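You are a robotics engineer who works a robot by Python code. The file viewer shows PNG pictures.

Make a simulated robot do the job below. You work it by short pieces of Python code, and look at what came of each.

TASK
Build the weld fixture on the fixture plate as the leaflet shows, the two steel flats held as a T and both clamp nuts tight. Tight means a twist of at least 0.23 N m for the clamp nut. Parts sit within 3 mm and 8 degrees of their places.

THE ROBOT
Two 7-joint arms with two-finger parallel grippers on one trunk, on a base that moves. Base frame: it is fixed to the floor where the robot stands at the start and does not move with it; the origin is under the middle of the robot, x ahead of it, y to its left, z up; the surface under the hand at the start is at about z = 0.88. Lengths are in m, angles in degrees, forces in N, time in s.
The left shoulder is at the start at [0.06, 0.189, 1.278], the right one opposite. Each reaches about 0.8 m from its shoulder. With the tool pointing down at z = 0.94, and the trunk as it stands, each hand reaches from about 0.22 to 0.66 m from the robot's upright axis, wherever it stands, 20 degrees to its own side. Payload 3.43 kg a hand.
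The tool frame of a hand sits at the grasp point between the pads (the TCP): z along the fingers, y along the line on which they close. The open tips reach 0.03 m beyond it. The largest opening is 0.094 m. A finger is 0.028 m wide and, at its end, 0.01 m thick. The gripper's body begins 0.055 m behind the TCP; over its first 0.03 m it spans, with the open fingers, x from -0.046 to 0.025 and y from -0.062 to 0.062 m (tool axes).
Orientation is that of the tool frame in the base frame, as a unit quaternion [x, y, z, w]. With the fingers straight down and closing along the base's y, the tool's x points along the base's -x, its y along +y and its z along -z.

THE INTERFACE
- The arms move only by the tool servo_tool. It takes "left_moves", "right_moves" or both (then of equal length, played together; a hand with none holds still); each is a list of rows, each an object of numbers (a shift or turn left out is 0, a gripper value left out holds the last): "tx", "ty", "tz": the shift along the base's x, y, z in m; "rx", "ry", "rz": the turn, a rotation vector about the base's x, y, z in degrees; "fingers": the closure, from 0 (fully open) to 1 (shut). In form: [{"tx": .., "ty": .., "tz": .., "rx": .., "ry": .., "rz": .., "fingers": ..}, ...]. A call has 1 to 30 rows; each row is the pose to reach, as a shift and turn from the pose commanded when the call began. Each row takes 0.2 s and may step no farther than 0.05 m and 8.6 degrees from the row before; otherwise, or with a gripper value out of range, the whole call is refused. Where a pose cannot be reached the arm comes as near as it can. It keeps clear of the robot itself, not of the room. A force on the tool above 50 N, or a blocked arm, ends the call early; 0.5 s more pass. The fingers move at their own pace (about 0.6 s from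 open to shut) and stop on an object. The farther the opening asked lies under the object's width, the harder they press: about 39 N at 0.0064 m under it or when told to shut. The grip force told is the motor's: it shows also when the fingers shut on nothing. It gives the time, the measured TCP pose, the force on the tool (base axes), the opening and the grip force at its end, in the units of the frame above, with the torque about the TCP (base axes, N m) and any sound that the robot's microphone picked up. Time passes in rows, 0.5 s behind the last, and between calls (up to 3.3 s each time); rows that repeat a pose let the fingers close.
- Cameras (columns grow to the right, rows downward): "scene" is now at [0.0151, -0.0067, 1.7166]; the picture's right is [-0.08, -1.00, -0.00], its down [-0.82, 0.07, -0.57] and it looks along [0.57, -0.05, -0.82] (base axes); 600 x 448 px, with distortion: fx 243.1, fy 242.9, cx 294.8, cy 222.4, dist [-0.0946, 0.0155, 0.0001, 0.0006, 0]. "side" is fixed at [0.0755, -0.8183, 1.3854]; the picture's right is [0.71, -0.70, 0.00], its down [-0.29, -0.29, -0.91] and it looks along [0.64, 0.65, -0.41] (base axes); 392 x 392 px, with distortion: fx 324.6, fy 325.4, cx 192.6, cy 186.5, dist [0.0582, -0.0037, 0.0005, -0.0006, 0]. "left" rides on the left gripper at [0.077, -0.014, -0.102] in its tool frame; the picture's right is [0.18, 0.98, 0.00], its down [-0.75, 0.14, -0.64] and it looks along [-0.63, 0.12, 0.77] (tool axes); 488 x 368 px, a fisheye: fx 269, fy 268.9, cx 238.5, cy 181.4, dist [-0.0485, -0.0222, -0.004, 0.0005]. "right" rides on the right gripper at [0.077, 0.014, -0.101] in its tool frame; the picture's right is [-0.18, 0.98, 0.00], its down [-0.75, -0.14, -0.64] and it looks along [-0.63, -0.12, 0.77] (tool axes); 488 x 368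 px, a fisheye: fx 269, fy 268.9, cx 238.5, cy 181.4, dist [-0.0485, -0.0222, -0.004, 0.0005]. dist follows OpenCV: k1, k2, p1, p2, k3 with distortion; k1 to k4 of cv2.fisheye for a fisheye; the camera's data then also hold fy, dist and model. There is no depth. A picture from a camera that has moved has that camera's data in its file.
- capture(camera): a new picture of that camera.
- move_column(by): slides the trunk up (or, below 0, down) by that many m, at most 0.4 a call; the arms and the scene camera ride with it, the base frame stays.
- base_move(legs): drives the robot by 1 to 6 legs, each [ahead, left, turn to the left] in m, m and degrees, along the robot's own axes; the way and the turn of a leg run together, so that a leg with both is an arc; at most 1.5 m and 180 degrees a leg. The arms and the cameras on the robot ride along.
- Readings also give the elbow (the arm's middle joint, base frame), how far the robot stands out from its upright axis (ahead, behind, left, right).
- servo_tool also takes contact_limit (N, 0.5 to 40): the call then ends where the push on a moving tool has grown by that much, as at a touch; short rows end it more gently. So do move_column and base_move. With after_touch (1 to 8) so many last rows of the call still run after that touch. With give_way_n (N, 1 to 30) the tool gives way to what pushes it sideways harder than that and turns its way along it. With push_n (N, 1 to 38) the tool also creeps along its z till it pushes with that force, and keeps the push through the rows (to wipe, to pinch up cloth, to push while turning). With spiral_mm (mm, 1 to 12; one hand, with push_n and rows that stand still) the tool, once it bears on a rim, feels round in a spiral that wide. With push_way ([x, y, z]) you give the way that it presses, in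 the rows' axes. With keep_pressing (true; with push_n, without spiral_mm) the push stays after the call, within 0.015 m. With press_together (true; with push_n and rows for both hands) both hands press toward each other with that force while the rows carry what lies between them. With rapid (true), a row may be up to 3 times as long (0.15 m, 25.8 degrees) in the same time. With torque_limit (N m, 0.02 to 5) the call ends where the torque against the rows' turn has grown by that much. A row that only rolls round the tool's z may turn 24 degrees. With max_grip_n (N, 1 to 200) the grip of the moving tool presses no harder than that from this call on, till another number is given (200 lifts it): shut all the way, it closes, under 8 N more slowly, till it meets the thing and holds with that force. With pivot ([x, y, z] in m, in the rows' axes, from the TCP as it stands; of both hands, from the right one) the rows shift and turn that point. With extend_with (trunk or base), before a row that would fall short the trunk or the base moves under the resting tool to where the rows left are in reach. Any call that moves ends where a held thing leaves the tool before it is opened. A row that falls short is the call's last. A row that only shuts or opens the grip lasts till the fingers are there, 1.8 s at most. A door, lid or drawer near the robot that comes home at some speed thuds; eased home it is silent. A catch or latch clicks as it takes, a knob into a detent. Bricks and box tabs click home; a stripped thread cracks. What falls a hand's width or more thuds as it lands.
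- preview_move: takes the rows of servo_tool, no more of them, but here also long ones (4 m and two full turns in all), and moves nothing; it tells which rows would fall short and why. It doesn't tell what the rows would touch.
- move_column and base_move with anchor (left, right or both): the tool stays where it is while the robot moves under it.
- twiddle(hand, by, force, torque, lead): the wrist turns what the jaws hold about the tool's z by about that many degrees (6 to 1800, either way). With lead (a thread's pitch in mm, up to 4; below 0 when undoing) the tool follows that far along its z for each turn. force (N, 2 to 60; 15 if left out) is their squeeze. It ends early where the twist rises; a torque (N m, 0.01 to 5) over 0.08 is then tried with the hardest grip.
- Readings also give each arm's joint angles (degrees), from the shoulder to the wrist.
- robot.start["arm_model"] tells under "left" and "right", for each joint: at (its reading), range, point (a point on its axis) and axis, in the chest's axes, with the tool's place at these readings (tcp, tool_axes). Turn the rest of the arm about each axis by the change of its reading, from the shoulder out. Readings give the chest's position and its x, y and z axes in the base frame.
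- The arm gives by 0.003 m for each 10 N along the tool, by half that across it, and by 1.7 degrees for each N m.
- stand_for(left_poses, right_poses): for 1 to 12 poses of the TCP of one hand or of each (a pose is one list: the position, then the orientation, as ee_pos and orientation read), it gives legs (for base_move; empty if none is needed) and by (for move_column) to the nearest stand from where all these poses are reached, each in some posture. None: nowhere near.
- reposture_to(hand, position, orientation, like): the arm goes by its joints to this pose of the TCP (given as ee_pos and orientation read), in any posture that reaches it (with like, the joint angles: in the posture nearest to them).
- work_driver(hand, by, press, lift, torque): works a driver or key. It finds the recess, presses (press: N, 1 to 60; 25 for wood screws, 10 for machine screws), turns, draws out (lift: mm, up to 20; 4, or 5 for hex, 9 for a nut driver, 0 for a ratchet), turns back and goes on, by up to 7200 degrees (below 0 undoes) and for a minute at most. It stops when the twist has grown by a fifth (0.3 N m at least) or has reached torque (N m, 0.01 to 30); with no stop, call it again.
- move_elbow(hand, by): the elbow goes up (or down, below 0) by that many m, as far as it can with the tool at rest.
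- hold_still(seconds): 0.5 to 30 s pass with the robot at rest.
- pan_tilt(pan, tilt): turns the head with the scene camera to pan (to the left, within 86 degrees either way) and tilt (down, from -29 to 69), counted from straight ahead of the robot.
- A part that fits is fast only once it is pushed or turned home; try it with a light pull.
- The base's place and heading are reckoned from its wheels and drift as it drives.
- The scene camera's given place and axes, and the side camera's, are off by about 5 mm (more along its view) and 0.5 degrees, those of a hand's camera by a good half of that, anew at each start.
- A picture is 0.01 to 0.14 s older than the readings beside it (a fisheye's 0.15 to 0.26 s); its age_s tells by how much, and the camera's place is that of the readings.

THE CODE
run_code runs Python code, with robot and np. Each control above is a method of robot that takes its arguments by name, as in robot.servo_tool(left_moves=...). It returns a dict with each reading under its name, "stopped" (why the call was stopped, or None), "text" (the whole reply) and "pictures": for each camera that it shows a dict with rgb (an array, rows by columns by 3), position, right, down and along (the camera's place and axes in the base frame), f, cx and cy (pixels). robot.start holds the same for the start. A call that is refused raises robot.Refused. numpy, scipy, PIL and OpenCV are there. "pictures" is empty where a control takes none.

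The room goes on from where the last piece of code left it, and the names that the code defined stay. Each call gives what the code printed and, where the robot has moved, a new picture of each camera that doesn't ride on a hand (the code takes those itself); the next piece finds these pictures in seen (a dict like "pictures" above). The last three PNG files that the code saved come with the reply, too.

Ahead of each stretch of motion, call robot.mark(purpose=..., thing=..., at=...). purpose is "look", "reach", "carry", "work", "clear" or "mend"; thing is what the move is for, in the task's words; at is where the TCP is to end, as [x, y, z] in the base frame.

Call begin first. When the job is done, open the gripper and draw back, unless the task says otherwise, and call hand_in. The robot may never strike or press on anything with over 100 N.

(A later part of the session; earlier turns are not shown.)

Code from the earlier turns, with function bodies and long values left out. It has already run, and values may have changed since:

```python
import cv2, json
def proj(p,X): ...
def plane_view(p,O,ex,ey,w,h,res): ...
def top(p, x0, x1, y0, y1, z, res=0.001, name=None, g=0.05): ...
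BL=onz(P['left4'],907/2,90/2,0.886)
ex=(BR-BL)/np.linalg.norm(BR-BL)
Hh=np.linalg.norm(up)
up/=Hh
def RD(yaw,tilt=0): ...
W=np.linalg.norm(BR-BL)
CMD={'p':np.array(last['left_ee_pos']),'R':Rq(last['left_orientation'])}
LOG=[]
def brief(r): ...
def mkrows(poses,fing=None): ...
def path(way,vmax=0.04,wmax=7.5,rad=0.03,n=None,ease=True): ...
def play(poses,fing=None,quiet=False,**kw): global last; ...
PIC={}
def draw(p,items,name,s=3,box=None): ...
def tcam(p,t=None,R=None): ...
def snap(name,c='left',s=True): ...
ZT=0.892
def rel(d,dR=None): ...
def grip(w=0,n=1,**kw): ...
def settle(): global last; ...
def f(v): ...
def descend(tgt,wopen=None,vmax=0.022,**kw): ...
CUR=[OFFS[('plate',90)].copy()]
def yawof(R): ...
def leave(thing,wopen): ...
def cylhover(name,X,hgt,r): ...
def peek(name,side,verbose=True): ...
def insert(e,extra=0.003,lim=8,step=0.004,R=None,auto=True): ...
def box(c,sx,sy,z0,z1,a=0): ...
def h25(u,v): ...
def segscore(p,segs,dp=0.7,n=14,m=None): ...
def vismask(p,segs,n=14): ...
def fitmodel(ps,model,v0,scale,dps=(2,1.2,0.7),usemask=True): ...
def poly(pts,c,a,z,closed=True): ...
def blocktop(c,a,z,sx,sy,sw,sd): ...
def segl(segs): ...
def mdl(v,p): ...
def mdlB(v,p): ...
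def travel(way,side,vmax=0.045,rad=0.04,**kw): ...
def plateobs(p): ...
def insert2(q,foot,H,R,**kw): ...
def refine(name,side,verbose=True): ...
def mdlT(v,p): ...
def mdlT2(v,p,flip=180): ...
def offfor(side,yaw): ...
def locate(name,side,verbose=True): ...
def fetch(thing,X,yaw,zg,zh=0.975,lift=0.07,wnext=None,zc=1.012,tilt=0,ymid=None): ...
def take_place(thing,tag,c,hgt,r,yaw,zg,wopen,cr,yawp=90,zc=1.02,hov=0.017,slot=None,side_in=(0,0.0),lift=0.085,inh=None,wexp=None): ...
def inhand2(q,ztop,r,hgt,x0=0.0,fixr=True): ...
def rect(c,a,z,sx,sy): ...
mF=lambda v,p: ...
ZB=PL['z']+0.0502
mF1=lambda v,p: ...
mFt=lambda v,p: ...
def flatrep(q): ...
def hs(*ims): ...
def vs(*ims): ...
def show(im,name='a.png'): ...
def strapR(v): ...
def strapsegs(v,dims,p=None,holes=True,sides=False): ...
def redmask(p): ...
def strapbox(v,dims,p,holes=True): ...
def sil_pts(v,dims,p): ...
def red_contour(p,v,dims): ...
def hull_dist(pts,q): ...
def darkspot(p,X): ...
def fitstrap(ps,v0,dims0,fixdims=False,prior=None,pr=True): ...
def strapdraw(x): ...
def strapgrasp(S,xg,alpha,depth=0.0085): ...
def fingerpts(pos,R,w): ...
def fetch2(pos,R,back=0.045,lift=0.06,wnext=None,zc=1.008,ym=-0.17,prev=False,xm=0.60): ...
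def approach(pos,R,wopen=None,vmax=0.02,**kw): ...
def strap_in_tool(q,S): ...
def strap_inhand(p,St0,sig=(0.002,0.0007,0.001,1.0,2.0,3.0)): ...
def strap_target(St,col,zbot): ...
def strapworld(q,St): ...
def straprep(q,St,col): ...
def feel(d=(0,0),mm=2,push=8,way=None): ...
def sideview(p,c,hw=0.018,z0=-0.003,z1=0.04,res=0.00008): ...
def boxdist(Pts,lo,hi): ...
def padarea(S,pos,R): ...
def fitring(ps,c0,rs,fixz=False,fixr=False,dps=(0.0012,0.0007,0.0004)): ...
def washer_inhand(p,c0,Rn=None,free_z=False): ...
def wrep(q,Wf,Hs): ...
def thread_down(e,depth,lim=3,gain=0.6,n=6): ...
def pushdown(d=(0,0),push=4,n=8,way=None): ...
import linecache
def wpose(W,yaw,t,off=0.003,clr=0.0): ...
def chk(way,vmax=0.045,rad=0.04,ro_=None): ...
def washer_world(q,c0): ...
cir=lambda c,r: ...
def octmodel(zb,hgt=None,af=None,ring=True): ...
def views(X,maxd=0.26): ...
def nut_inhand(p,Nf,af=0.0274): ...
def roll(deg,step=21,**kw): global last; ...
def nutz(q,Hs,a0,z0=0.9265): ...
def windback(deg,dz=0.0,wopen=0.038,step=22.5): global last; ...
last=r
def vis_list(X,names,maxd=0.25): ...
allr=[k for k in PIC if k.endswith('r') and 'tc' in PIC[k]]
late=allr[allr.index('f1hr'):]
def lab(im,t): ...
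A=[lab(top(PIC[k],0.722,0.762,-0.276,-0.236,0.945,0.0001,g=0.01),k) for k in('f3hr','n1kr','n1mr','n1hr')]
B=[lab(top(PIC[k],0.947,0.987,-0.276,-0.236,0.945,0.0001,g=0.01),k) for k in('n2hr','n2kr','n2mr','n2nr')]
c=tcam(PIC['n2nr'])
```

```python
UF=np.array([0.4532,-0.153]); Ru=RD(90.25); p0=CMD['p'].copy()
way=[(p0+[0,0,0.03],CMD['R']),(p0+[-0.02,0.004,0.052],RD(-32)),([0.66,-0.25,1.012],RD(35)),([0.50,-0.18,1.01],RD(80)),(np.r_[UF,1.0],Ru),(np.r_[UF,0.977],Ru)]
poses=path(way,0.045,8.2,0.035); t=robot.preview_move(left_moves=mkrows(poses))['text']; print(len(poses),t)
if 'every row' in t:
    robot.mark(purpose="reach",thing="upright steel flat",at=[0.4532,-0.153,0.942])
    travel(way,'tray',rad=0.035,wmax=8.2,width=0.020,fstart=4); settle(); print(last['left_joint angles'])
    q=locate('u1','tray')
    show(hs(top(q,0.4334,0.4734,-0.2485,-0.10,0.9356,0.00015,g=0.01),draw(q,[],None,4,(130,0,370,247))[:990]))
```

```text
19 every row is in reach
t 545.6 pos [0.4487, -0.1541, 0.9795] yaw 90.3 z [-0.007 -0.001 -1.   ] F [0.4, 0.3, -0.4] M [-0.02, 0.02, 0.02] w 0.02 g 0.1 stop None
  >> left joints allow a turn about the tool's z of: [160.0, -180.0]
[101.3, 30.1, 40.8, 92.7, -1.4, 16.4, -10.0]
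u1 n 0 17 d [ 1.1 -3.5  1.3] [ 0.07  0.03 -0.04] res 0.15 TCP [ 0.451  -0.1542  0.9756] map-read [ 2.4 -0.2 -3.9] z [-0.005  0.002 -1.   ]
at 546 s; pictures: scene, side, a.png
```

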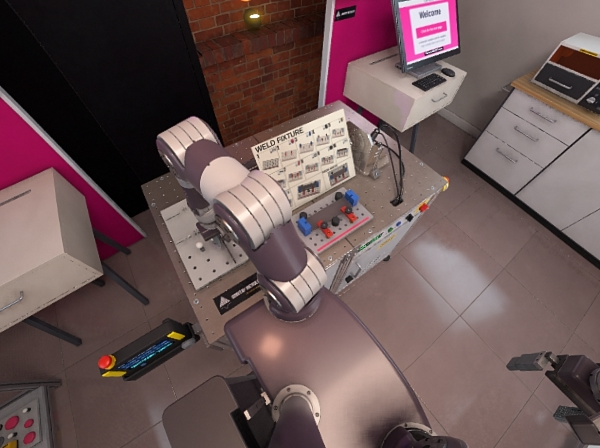

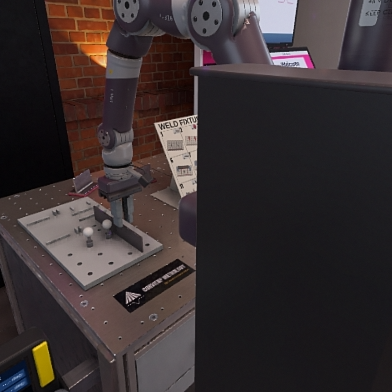

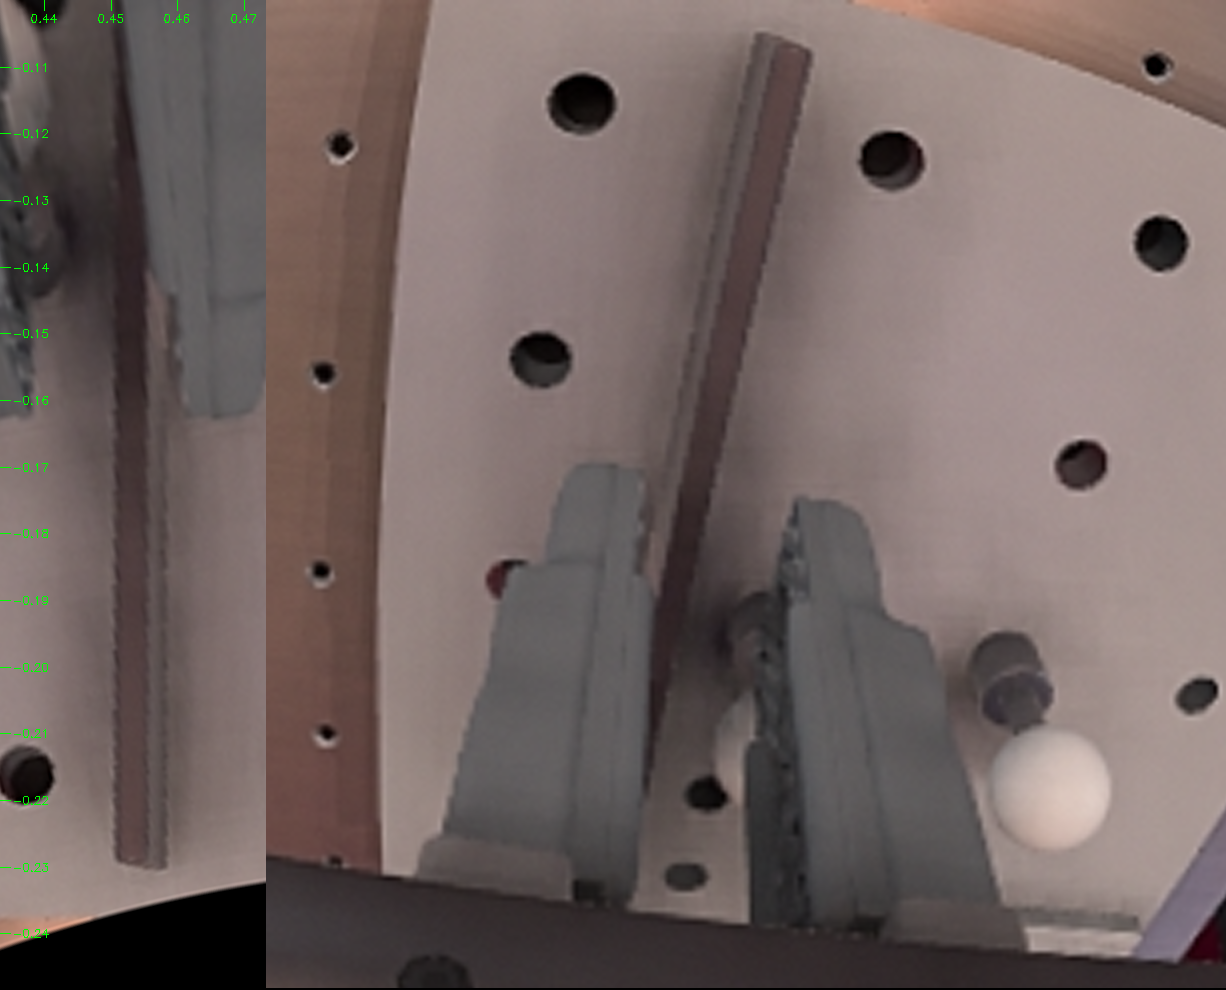

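```python
ZU=0.9368; TH=0.0043
def mU(v,p): # near end x, y, yaw(deg of the line from +y)
    return poly([(-TH/2,0.065),(-TH/2,0.03),(-TH/2,0),(TH/2,0),(TH/2,0.03),(TH/2,0.065)],v[:2],v[2],ZU,False)
vu=fitmodel([q],mU,[0.453,-0.229,0.1],[0.0003,0.0005,0.3],dps=(1.2,0.8)); print(vu.round(4))
gy=vu[1]+0.0755; gx=vu[0]-np.tan(np.radians(0.12))*0.0755
tgt=(np.array([gx-0.0005,gy,ZU-0.024+0.030]),RD(90.15))
r=descend(tgt,contact_limit=3)
if r['stopped']: CMD['p']=CMD['p']+CUR[0]
settle(); g=locate('u1a','tray')
vu2=fitmodel([g],mU,vu,[0.0003,0.0005,0.3],dps=(1.2,0.8)); print(vu2.round(4),'hand-flat x',(g['tc'][0]-gx)*1000,'near end in tool',g['Rc'].inv().apply(np.r_[vu2[:2],ZU]-g['tc']).round(4))
show(hs(draw(g,segl(mU(vu2,0)),None,4,(160,0,340,247)),draw(g,[],None,4,(160,0,340,247))))
```

```text
[ 0.4528 -0.2297 -0.3334]
t 547.9 pos [0.4495, -0.1534, 0.9468] yaw 90.3 z [ 0.007 -0.001 -1.   ] F [-0.4, -0.4, 0.4] M [-0.02, 0.0, -0.01] w 0.02 g 0.1 stop None
  >> left joints allow a turn about the tool's z of: [160.0, -180.0]
u1a n 0 15 d [ 2.  -3.5  0.7] [ 0.21 -0.04 -0.11] res 0.13 TCP [ 0.452  -0.1533  0.9432] map-read [ 1.9  1.5 -3.4] z [ 0.006  0.002 -1.   ]
[ 0.4528 -0.2296 -0.5513] hand-flat x -0.6224477779802062 near end in tool [ 0.0763 -0.0005  0.0063]
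at 548 s; pictures: scene, side, a.png
```

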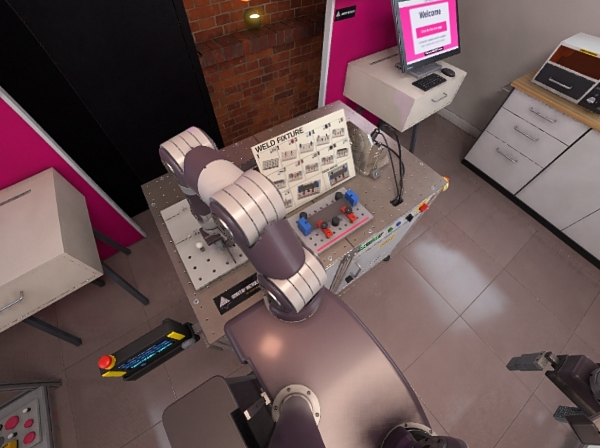

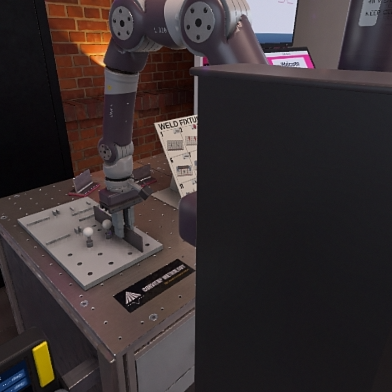

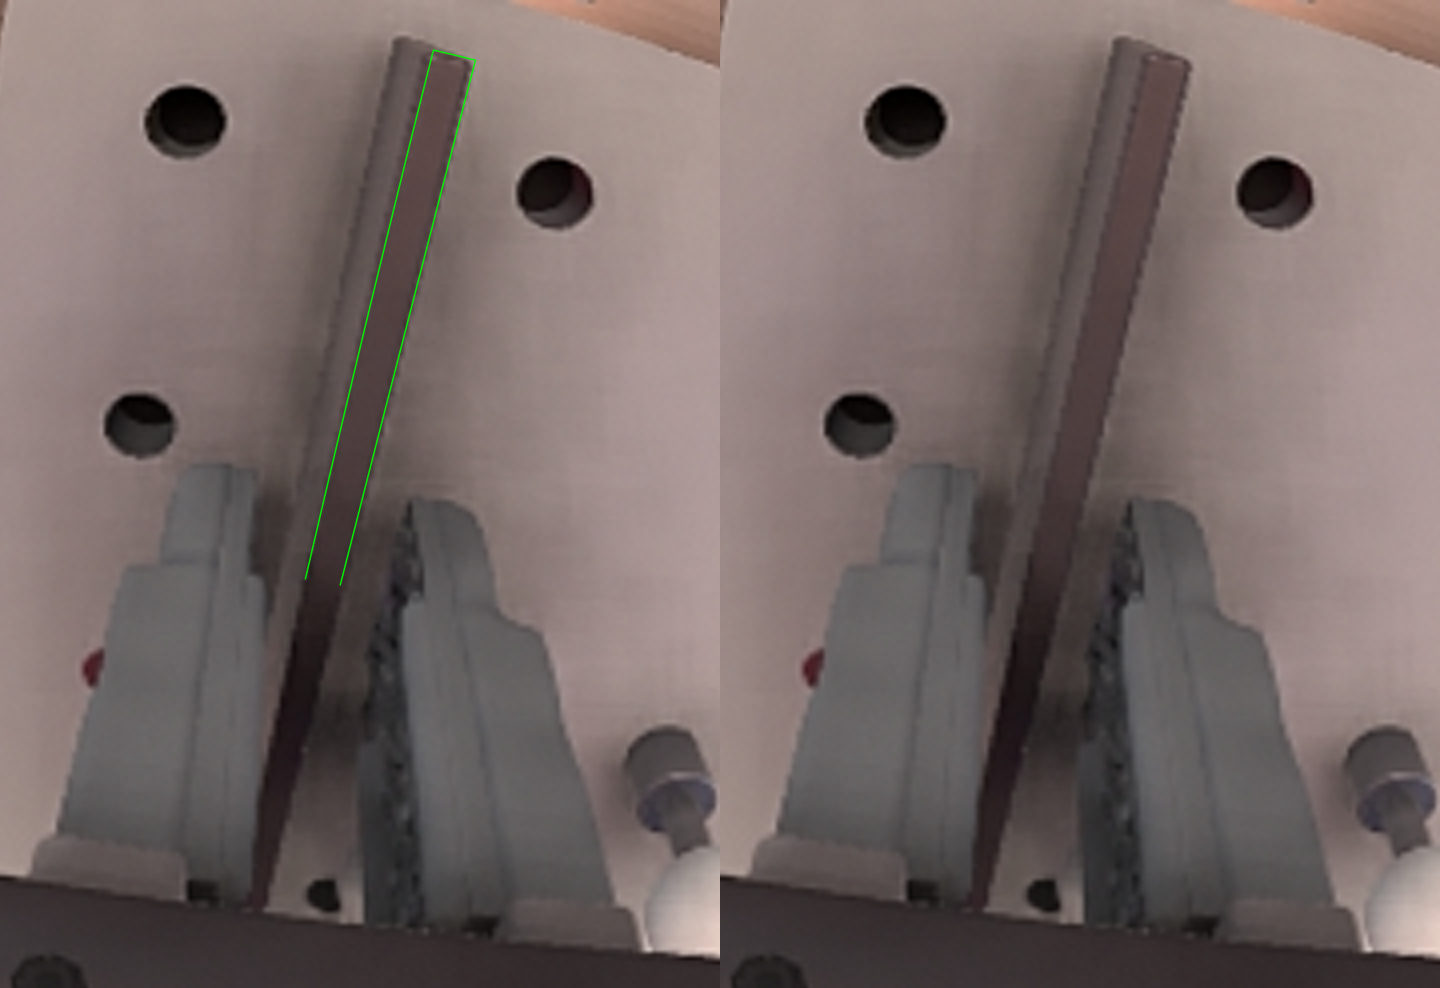

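```python
grip(0)
g=peek('u1g','tray')
robot.mark(purpose="carry",thing="upright steel flat",at=[0.8153,-0.256,0.963])
if last['left_gripper_width']<0.006 and last['left_finger_force']>30:
    play([rel([0,0,z]) for z in (0.004,0.013,0.028,0.042)])
p=snap('u1l',s=False)
Un=g['Rc'].inv().apply(np.r_[0.4530,-0.2293,ZU]-g['tc']); Ub=g['Rc'].inv().apply(np.r_[0.4530,-0.2293,ZT]-g['tc']); print(Un.round(4),Ub.round(4),yawof(g['Rc']),g['Rc'].apply([0,0,1]).round(4))
show(hs(draw(g,[],None,4,(160,0,340,247)),draw(p,[],None,4,(160,0,340,247))))
LU=0.2318; UC=np.array([0.855,-0.256]); gxp=UC[0]-LU/2+Un[0]
Rp=RD(0.1); hovz=ZB+0.005+Ub[2]; print(ZB,hovz)
way=[(np.r_[0.457,-0.16,1.022],RD(88)),([0.54,-0.24,1.024],RD(55)),([0.66,-0.27,1.024],RD(18)),([gxp-0.012,-0.257,1.022],Rp),([gxp,-0.256,hovz],Rp)]
poses=path(way,0.035,6.5,0.04); nL=np.cross(ex,up)
for p_,R_ in poses:
    Pts=p_+R_.apply([[x,0,z] for x in np.linspace(Un[0],Un[0]-LU,24) for z in(Un[2],Ub[2])])
    L=np.stack([(Pts-BL)@ex,(Pts-BL)@up,(Pts-BL)@nL],1)
    print(p_.round(3),round(yawof(R_)),'leaflet %.3f'%boxdist(L,[0,0,-0.002],[W,Hh,0.002]),'low %.3f'%Pts[:,2].min(),Pts[-1].round(3))
print(robot.preview_move(left_moves=mkrows(poses))['text'])
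```

```text
t 548.9 pos [0.4502, -0.155, 0.9467] yaw 90.3 z [ 0.007 -0.004 -1.   ] F [1.3, 0.6, 0.4] M [0.17, 0.01, -0.02] w 0.0047 g 39.2 stop None
  >> left joints allow a turn about the tool's z of: [160.0, -180.0]
u1g n 0 15 d [ 2.  -3.2  0.7] [ 0.17 -0.04 -0.12] res 0.11 TCP [ 0.4521 -0.1534  0.9433] map-read [ 1.9  1.6 -3.4] z [ 0.006  0.001 -1.   ]
t 550.3 pos [0.4511, -0.155, 0.9885] yaw 90.3 z [ 0.007 -0.007 -1.   ] F [0.6, -0.2, -3.9] M [-0.14, 0.0, -0.02] w 0.0047 g 39.3 stop None
  >> left joints allow a turn about the tool's z of: [160.0, -180.0]
[ 0.0759 -0.0006  0.0065] [ 0.0759 -0.0003  0.0513] 90.21496483642959 [ 0.0064  0.0006 -1.    ]
0.9448807052371325 1.0011370165618947
[ 0.455 -0.157  1.004] 89 leaflet 0.229 low 0.953 [ 0.457 -0.001  0.953]
[ 0.465 -0.168  1.022] 85 leaflet 0.211 low 0.970 [ 0.479 -0.012  0.97 ]
[ 0.481 -0.183  1.023] 78 leaflet 0.177 low 0.971 [ 0.512 -0.03   0.971]
[ 0.497 -0.199  1.023] 72 leaflet 0.141 low 0.972 [ 0.545 -0.05   0.972]
[ 0.514 -0.214  1.023] 66 leaflet 0.107 low 0.972 [ 0.578 -0.073  0.972]
[ 0.531 -0.228  1.024] 59 leaflet 0.074 low 0.972 [ 0.611 -0.095  0.972]
[ 0.549 -0.239  1.024] 53 leaflet 0.042 low 0.973 [ 0.644 -0.115  0.973]
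[ 0.569 -0.247  1.024] 46 leaflet 0.027 low 0.973 [ 0.677 -0.135  0.973]
[ 0.59  -0.252  1.024] 40 leaflet 0.042 low 0.973 [ 0.71  -0.153  0.973]
[ 0.611 -0.258  1.024] 33 leaflet 0.059 low 0.973 [ 0.741 -0.172  0.973]
[ 0.632 -0.263  1.024] 27 leaflet 0.076 low 0.973 [ 0.771 -0.193  0.973]
[ 0.653 -0.266  1.024] 20 leaflet 0.093 low 0.973 [ 0.799 -0.212  0.973]
[ 0.683 -0.267  1.024] 15 leaflet 0.106 low 0.972 [ 0.833 -0.227  0.972]
[ 0.718 -0.265  1.023] 11 leaflet 0.113 low 0.972 [ 0.871 -0.236  0.972]
[ 0.752 -0.262  1.023] 6 leaflet 0.120 low 0.971 [ 0.907 -0.244  0.971]
[ 0.787 -0.258  1.022] 2 leaflet 0.127 low 0.971 [ 0.943 -0.253  0.971]
[ 0.809 -0.257  1.012] 0 leaflet 0.125 low 0.960 [ 0.965 -0.256  0.96 ]
[ 0.815 -0.256  1.001] 0 leaflet 0.120 low 0.950 [ 0.971 -0.256  0.95 ]
every row is in reach
at 550 s; pictures: scene, side, a.png
```

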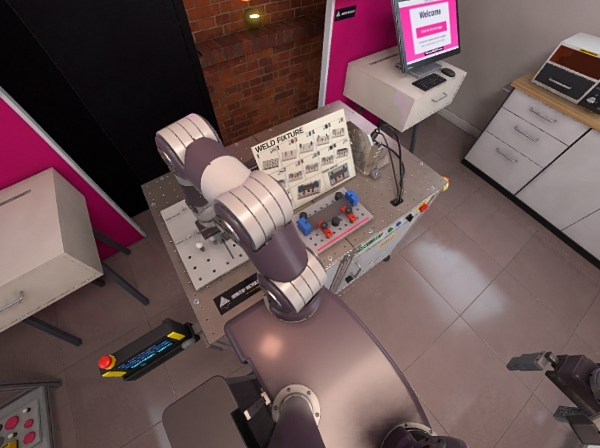

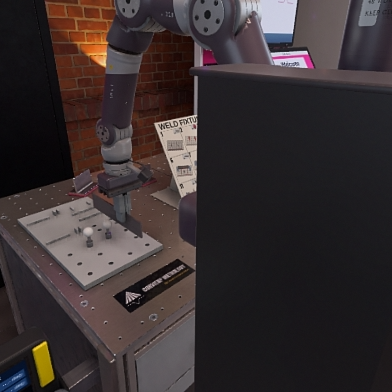

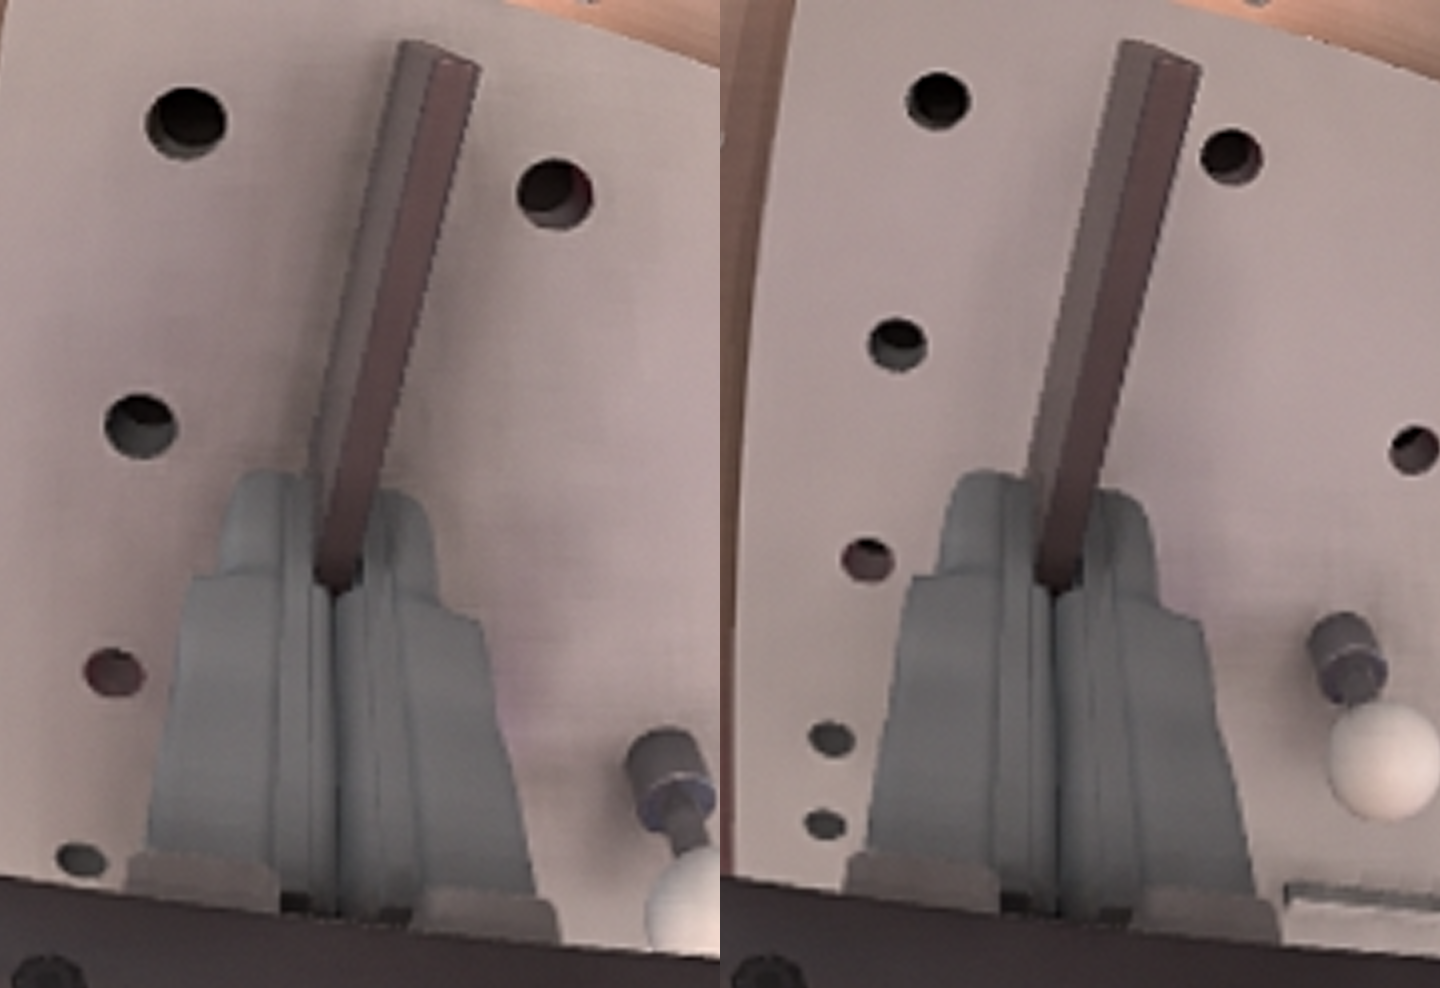

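```python
hovz=ZB+0.009+Ub[2]
way=[(np.r_[0.456,-0.16,1.022],RD(87)),([0.515,-0.24,1.024],RD(46)),([0.65,-0.27,1.024],RD(11)),([gxp-0.012,-0.257,1.024],Rp),([gxp,-0.256,hovz],Rp)]
poses=path(way,0.035,6.5,0.04); dm=[]
for p_,R_ in poses:
    Pts=p_+R_.apply([[x,0,z] for x in np.linspace(Un[0],Un[0]-LU,24) for z in(Un[2],Ub[2])])
    L=np.stack([(Pts-BL)@ex,(Pts-BL)@up,(Pts-BL)@nL],1); dm.append(boxdist(L,[0,0,-0.002],[W,Hh,0.002]))
t=robot.preview_move(left_moves=mkrows(poses))['text']; print(len(poses),min(dm),t)
if 'every row' in t and min(dm)>0.035:
    travel(way,'plate',vmax=0.035,wmax=6.5,rad=0.04); settle(); brief(last); print(last['left_joint angles'])
    q=locate('u1h','plate')
    show(hs(draw(q,[],None,4,(130,0,370,200)),draw(q,[],None,10,(235,0,315,80))))
```

```text
20 0.04464994159151217 every row is in reach
t 555.6 pos [0.8134, -0.2556, 1.0095] yaw 0.5 z [-0.01   0.002 -1.   ] F [0.6, 1.0, -3.8] M [0.01, 0.18, -0.01] w 0.0047 g 38.9 stop None
  >> left joints allow a turn about the tool's z of: [130.0, -210.0]
t 556.1 pos [0.8144, -0.2553, 1.01] yaw 0.5 z [-0.002  0.006 -1.   ] F [0.3, -0.7, -3.8] M [-0.01, 0.16, -0.01] w 0.0047 g 38.9 stop None
[39.4, 30.0, 35.3, 90.7, -0.5, 23.8, -38.8]
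u1h n 7 5 d [-0.8 -1.9 -0.5] [ 0.04 -0.06 -0.04] res 0.14 TCP [ 0.8167 -0.2551  1.006 ] map-read [ 2.3  0.2 -4. ] z [-0.001  0.003 -1.   ]
at 556 s; pictures: scene, side, a.png
```

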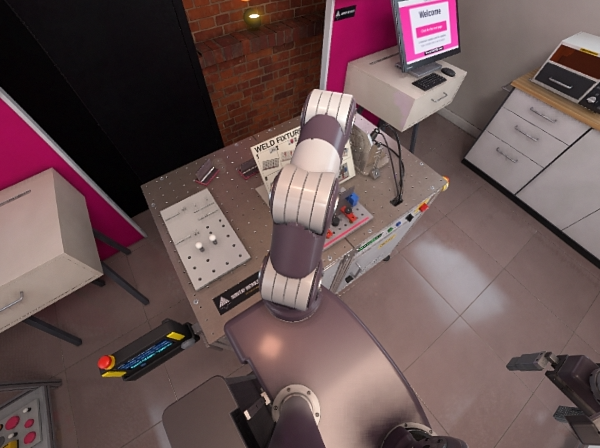

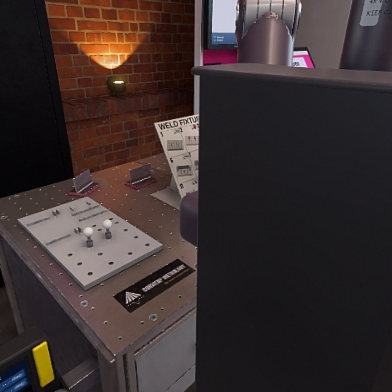

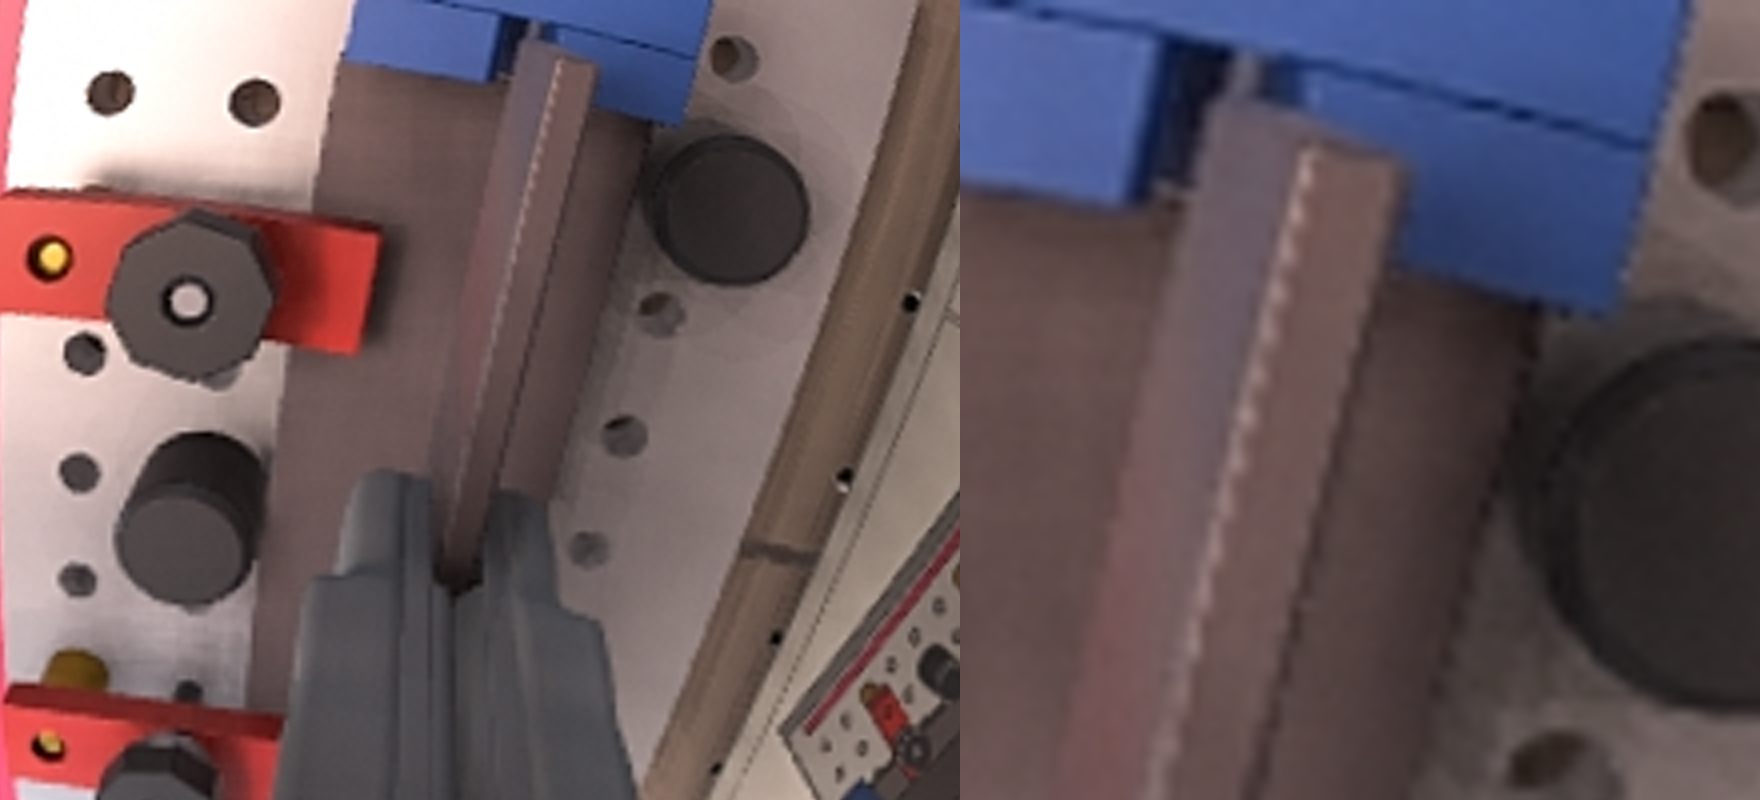

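```python
TH=0.0048
def mUt(v,p):
    # v: x of near end, y at near end, yaw in hand (deg), y shift of the bottom edge
    xs=np.array([0,-0.02,-0.04,-0.058]); k=np.tan(np.radians(v[2])); S=[]
    def line(dy,z):
        P_=[np.array([v[0]+x,v[1]+k*x+dy,z]) for x in xs]; return list(zip(P_[:-1],P_[1:]))
    S+=line(TH/2,Un[2])+line(-TH/2,Un[2])+line(-TH/2+v[3],Ub[2])
    a=np.array([v[0],v[1]+TH/2,Un[2]]); b=np.array([v[0],v[1]-TH/2,Un[2]]); c_=np.array([v[0],v[1]-TH/2+v[3],Ub[2]])
    return S+[(a,b),(b,c_)]*2
for k in('u1g','u1l','u1h'):
    vt=fitmodel([tcam(PIC[k])],mUt,[0.0759,0,0,0],[0.0004,0.0003,0.2,0.0003],dps=(1.2,0.8),usemask=False); print(k,(vt*[1000,1000,1,1000]).round(2))
    if k=='u1l': vl=vt
i1=draw(tcam(PIC['u1l']),segl(mUt(vl,0)),None,6,(215,0,315,150)); i2=draw(tcam(PIC['u1h']),segl(mUt(vl,0)),None,6,(215,0,315,150))
SL=np.array([0.7379,-0.2561]); SR=np.array([0.9720,-0.2558])
def uprep(q,vt):
    k=np.tan(np.radians(vt[2])); a=q['tc']+q['Rc'].apply([vt[0],vt[1]+vt[3],Ub[2]]); b=q['tc']+q['Rc'].apply([vt[0]-LU,vt[1]+vt[3]-k*LU,Ub[2]])
    print('near end-slot back',((a-np.r_[SL,ZB])*1000).round(1),'far end-slot back',((b-np.r_[SR,ZB])*1000).round(1)); return a,b
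a,b=uprep(q,vl)
show(hs(i1,i2,top(q,0.725,0.765,-0.286,-0.226,ZB,0.0000667,g=0.005)))
```

```text
u1g [76.4  -0.03  0.2  -0.09]
u1l [76.4   0.05  0.22 -0.06]
u1h [76.5   0.22  0.32 -0.26]
near end-slot back [ 2.4  0.7 10. ] far end-slot back [0.1 0.7 9.8]
at 556 s; pictures: a.png
```

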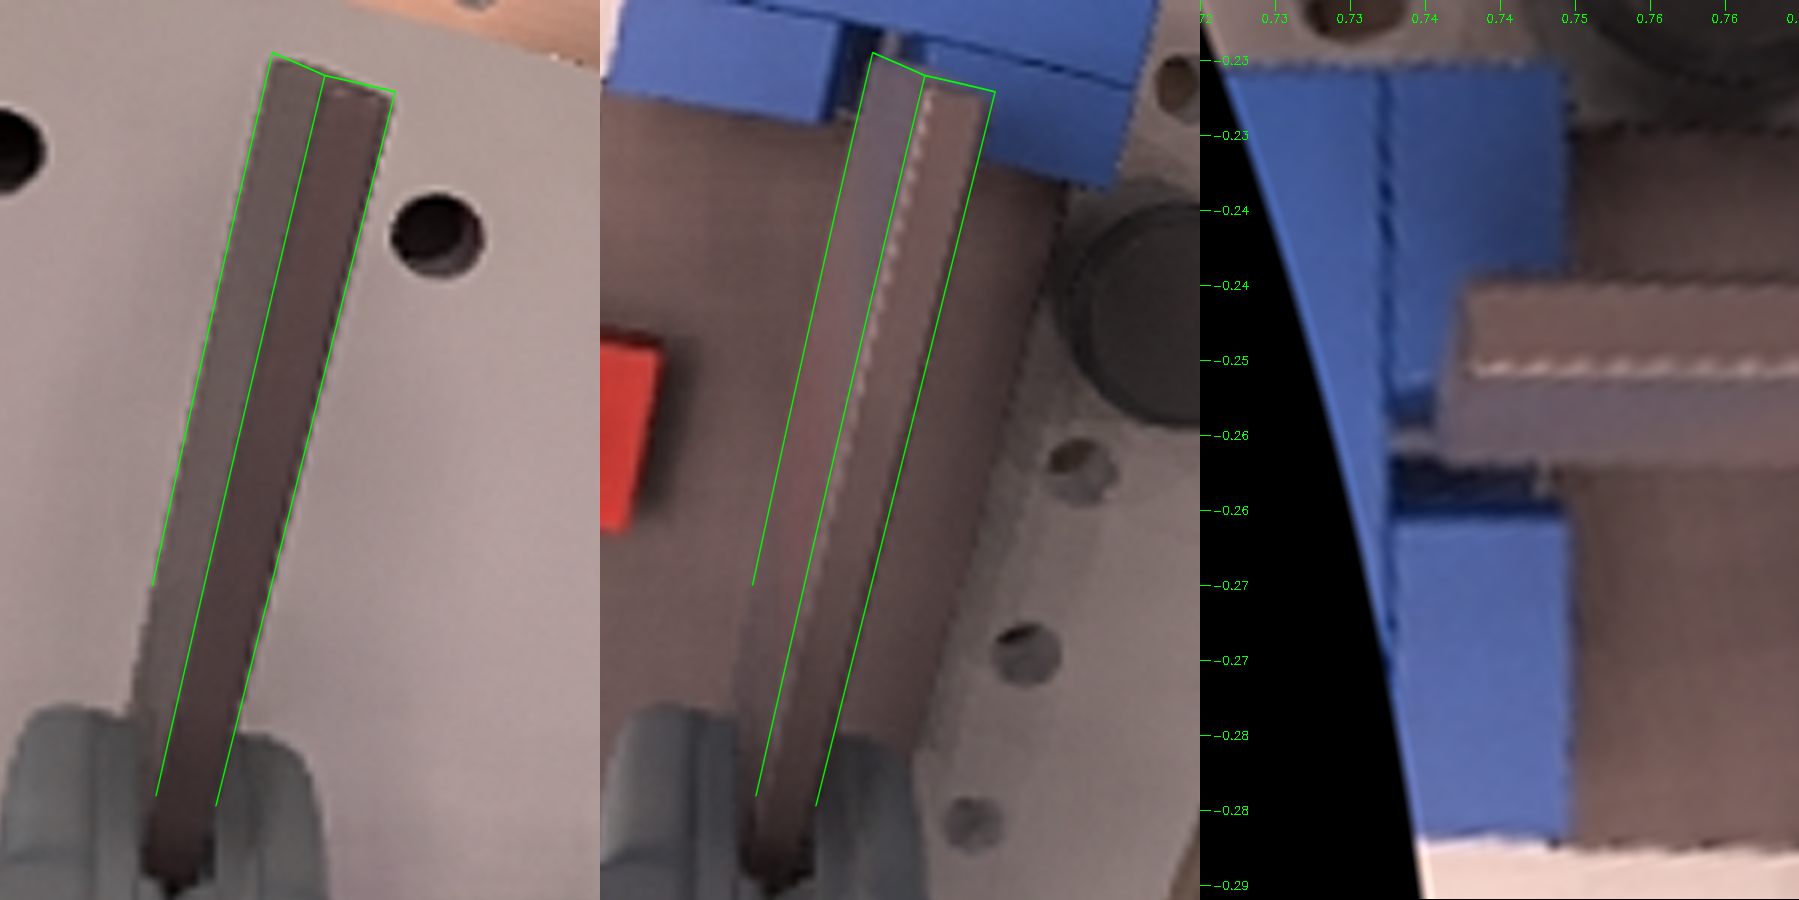

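```python
vl=np.array([0.0760,0.0001,0.2,-0.0001]); LU=0.2315
play([rel([-0.0010,-0.0004,-0.003]),rel([-0.0014,-0.0006,-0.007])]); settle()
q=locate('u2h','plate'); a,b=uprep(q,vl); print(yawof(q['Rc']))
show(hs(draw(q,[],None,6,(215,0,315,150)),top(q,0.725,0.765,-0.286,-0.226,ZB+0.001,0.0000667,g=0.005)))
```

```text
t 556.9 pos [0.813, -0.257, 1.0029] yaw 0.5 z [-0.004  0.004 -1.   ] F [0.1, 0.0, -3.4] M [0.01, 0.15, -0.03] w 0.0047 g 39.0 stop None
  >> left joints allow a turn about the tool's z of: [130.0, -210.0]
u2h n 7 5 d [-1.7 -1.5 -0.4] [ 0.07  0.04 -0.12] res 0.12 TCP [ 0.8154 -0.2559  0.9986] map-read [ 2.3  1.1 -4.4] z [-0.001  0.004 -1.   ]
near end-slot back [1.4 0.1 2.6] far end-slot back [-1.2  0.1  2.3]
0.2911854990166857
at 557 s; pictures: scene, side, a.png
```

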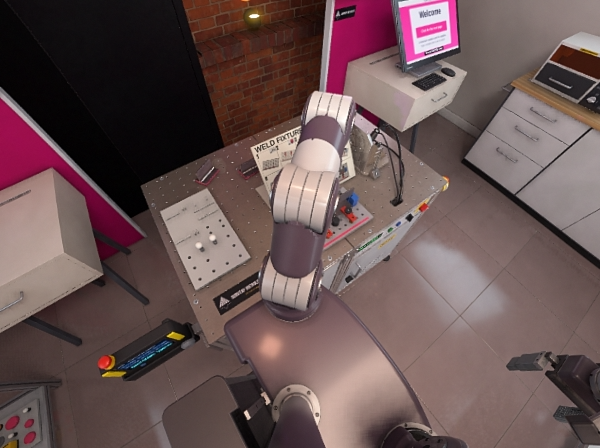

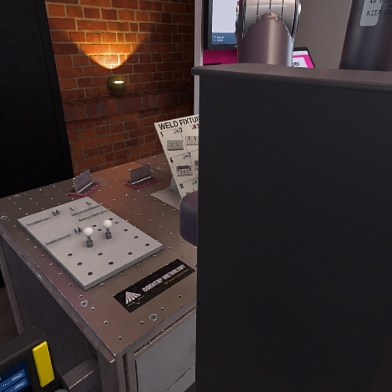

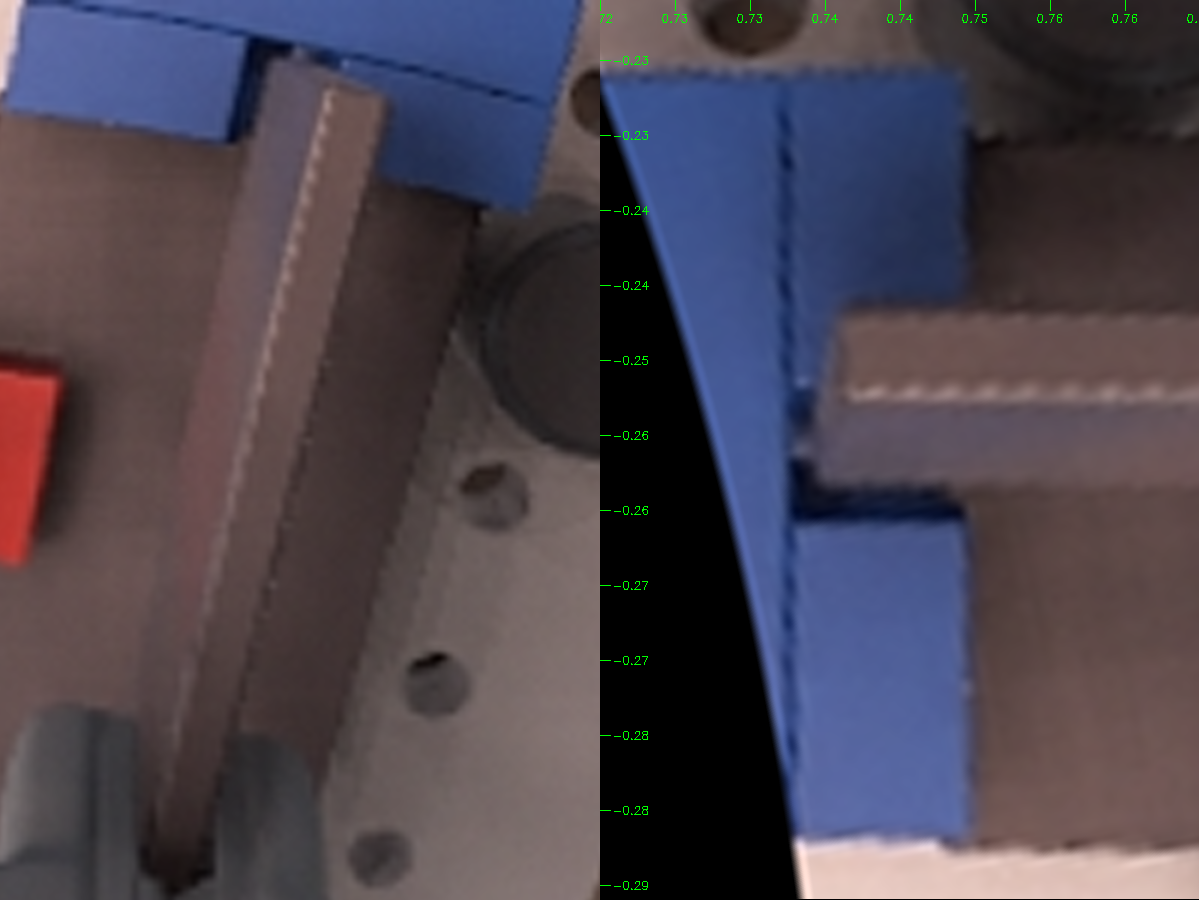

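```python
poses=[rel([0,0,-z]) for z in (0.002,0.005,0.008,0.012,0.017,0.022,0.027,0.031,0.034,0.037,0.0395)]
z0=last['left_ee_pos'][2]; r=play(poses,contact_limit=3); print('sank %.1f'%((z0-r['left_ee_pos'][2])*1000))
if r['stopped']: CMD['p']=CMD['p']+CUR[0]
q=peek('u3h','plate'); a,b=uprep(q,vl); print(a.round(4),b.round(4))
show(hs(draw(q,[],None,4,(130,0,370,200)),draw(tcam(q),segl(mUt(vl,0)),None,6,(215,0,315,133))[:798]))
```

```text
t 560.1 pos [0.8138, -0.2547, 0.9679] yaw 0.5 z [-0.002  0.004 -1.   ] F [-0.2, -0.1, -3.3] M [-0.05, 0.11, 0.01] w 0.0047 g 39.0 stop stopped in row 11 (left hand): the force on the tool changed by as much as was asked; the commanded pose now lies on the row's line, as far along as the tool got
  >> left joints allow a turn about the tool's z of: [130.0, -210.0]
  >> stopped in row 11 (left hand): the force on the tool changed by as much as was asked; the commanded pose now lies on the row's line, as far along as the tool got
sank 35.1
u3h n 4 4 d [ 0.  -0.6 -0.9] [-0.14  0.02 -0.12] res 0.36 TCP [ 0.815  -0.2551  0.965 ] map-read [ 1.2 -0.4 -2.9] z [-0.002  0.001 -1.   ]
near end-slot back [  1.    0.7 -31. ] far end-slot back [ -1.6   0.7 -31.5]
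[ 0.7389 -0.2554  0.9139] [ 0.9704 -0.2551  0.9133]
at 560 s; pictures: scene, side, a.png
```

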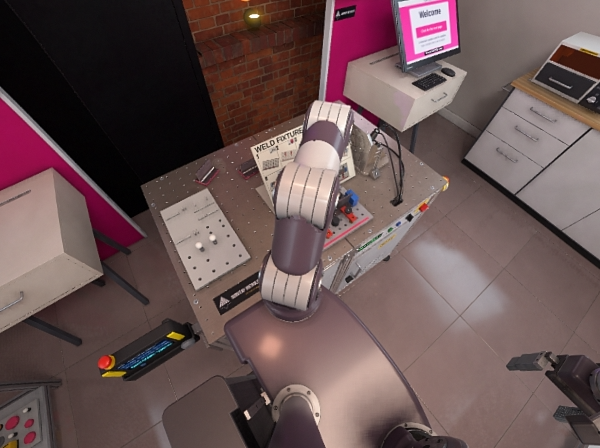

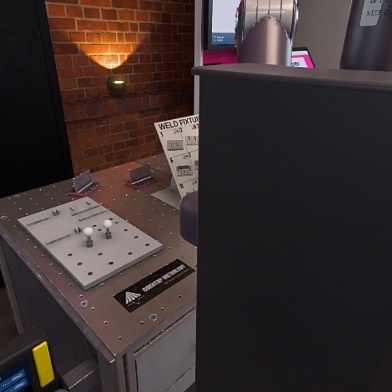

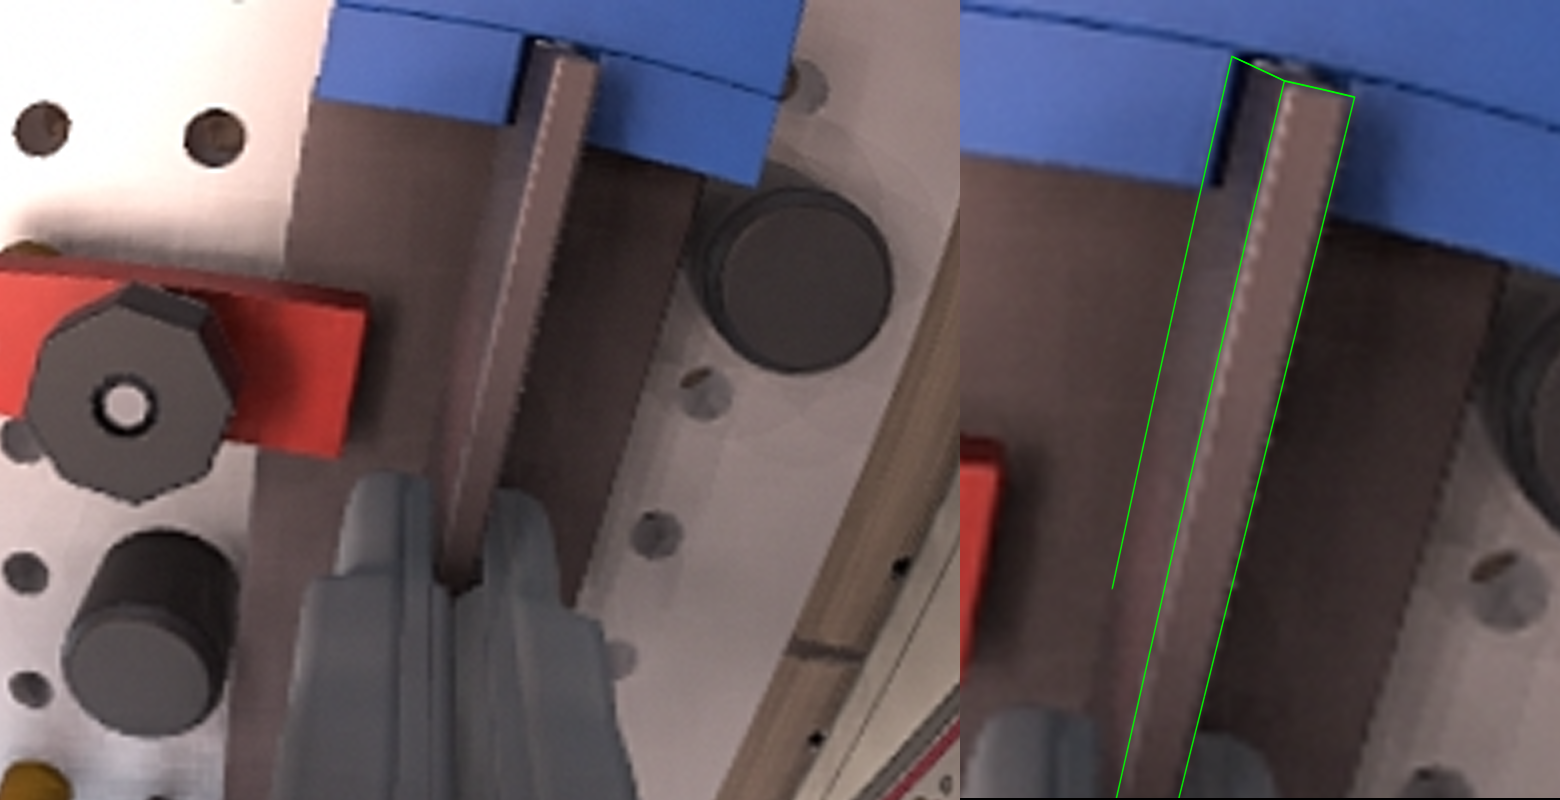

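```python
def leafview(p,u0,u1,v0,v1,res): return plane_view(p,BL+ex*u0+up*v1,ex,-up,u1-u0,v1-v0,res)
print(W,Hh)
best=[]
for k,p in PIC.items():
    if 'position' not in p or p['rgb'].shape[1]!=488: continue
    X=np.array([BL+ex*W*0.83+up*0.05]); uv=proj(p,X)[0]; d=X[0]-p['position']
    if 20<uv[0]<468 and 20<uv[1]<215 and np.hypot(uv[0]-238,uv[1]-181)<225: best.append((abs(np.dot(d/np.linalg.norm(d),nL))**0.5/np.linalg.norm(d),k,uv.round()))
best=[b for b in sorted(best,key=lambda b:-b[0]) if b[1].endswith('r') or b[1]+'r' not in PIC][:8]; print(best)
ims=[lab(leafview(PIC[b[1]],W*0.62,W,0,0.10,0.0003),b[1]) for b in best]
show(vs(hs(*ims[:3]),hs(*ims[3:6])),'a.png')
show(leafview(PIC['l4'],0,W,0,0.11,0.0003),'b.png')
```

```text
0.4138587990561251 0.2979423588312567
[(np.float64(5.150656403192379), 'k2sr', array([ 70., 204.])), (np.float64(4.8251390080447045), 'k2hr', array([ 80., 181.])), (np.float64(3.746383263752575), 'b2hr', array([374., 215.])), (np.float64(2.61253498740636), 'p1r', array([ 22., 193.])), (np.float64(1.5034663425971453), 'l4', array([414., 188.]))]
at 560 s; pictures: a.png, b.png
```

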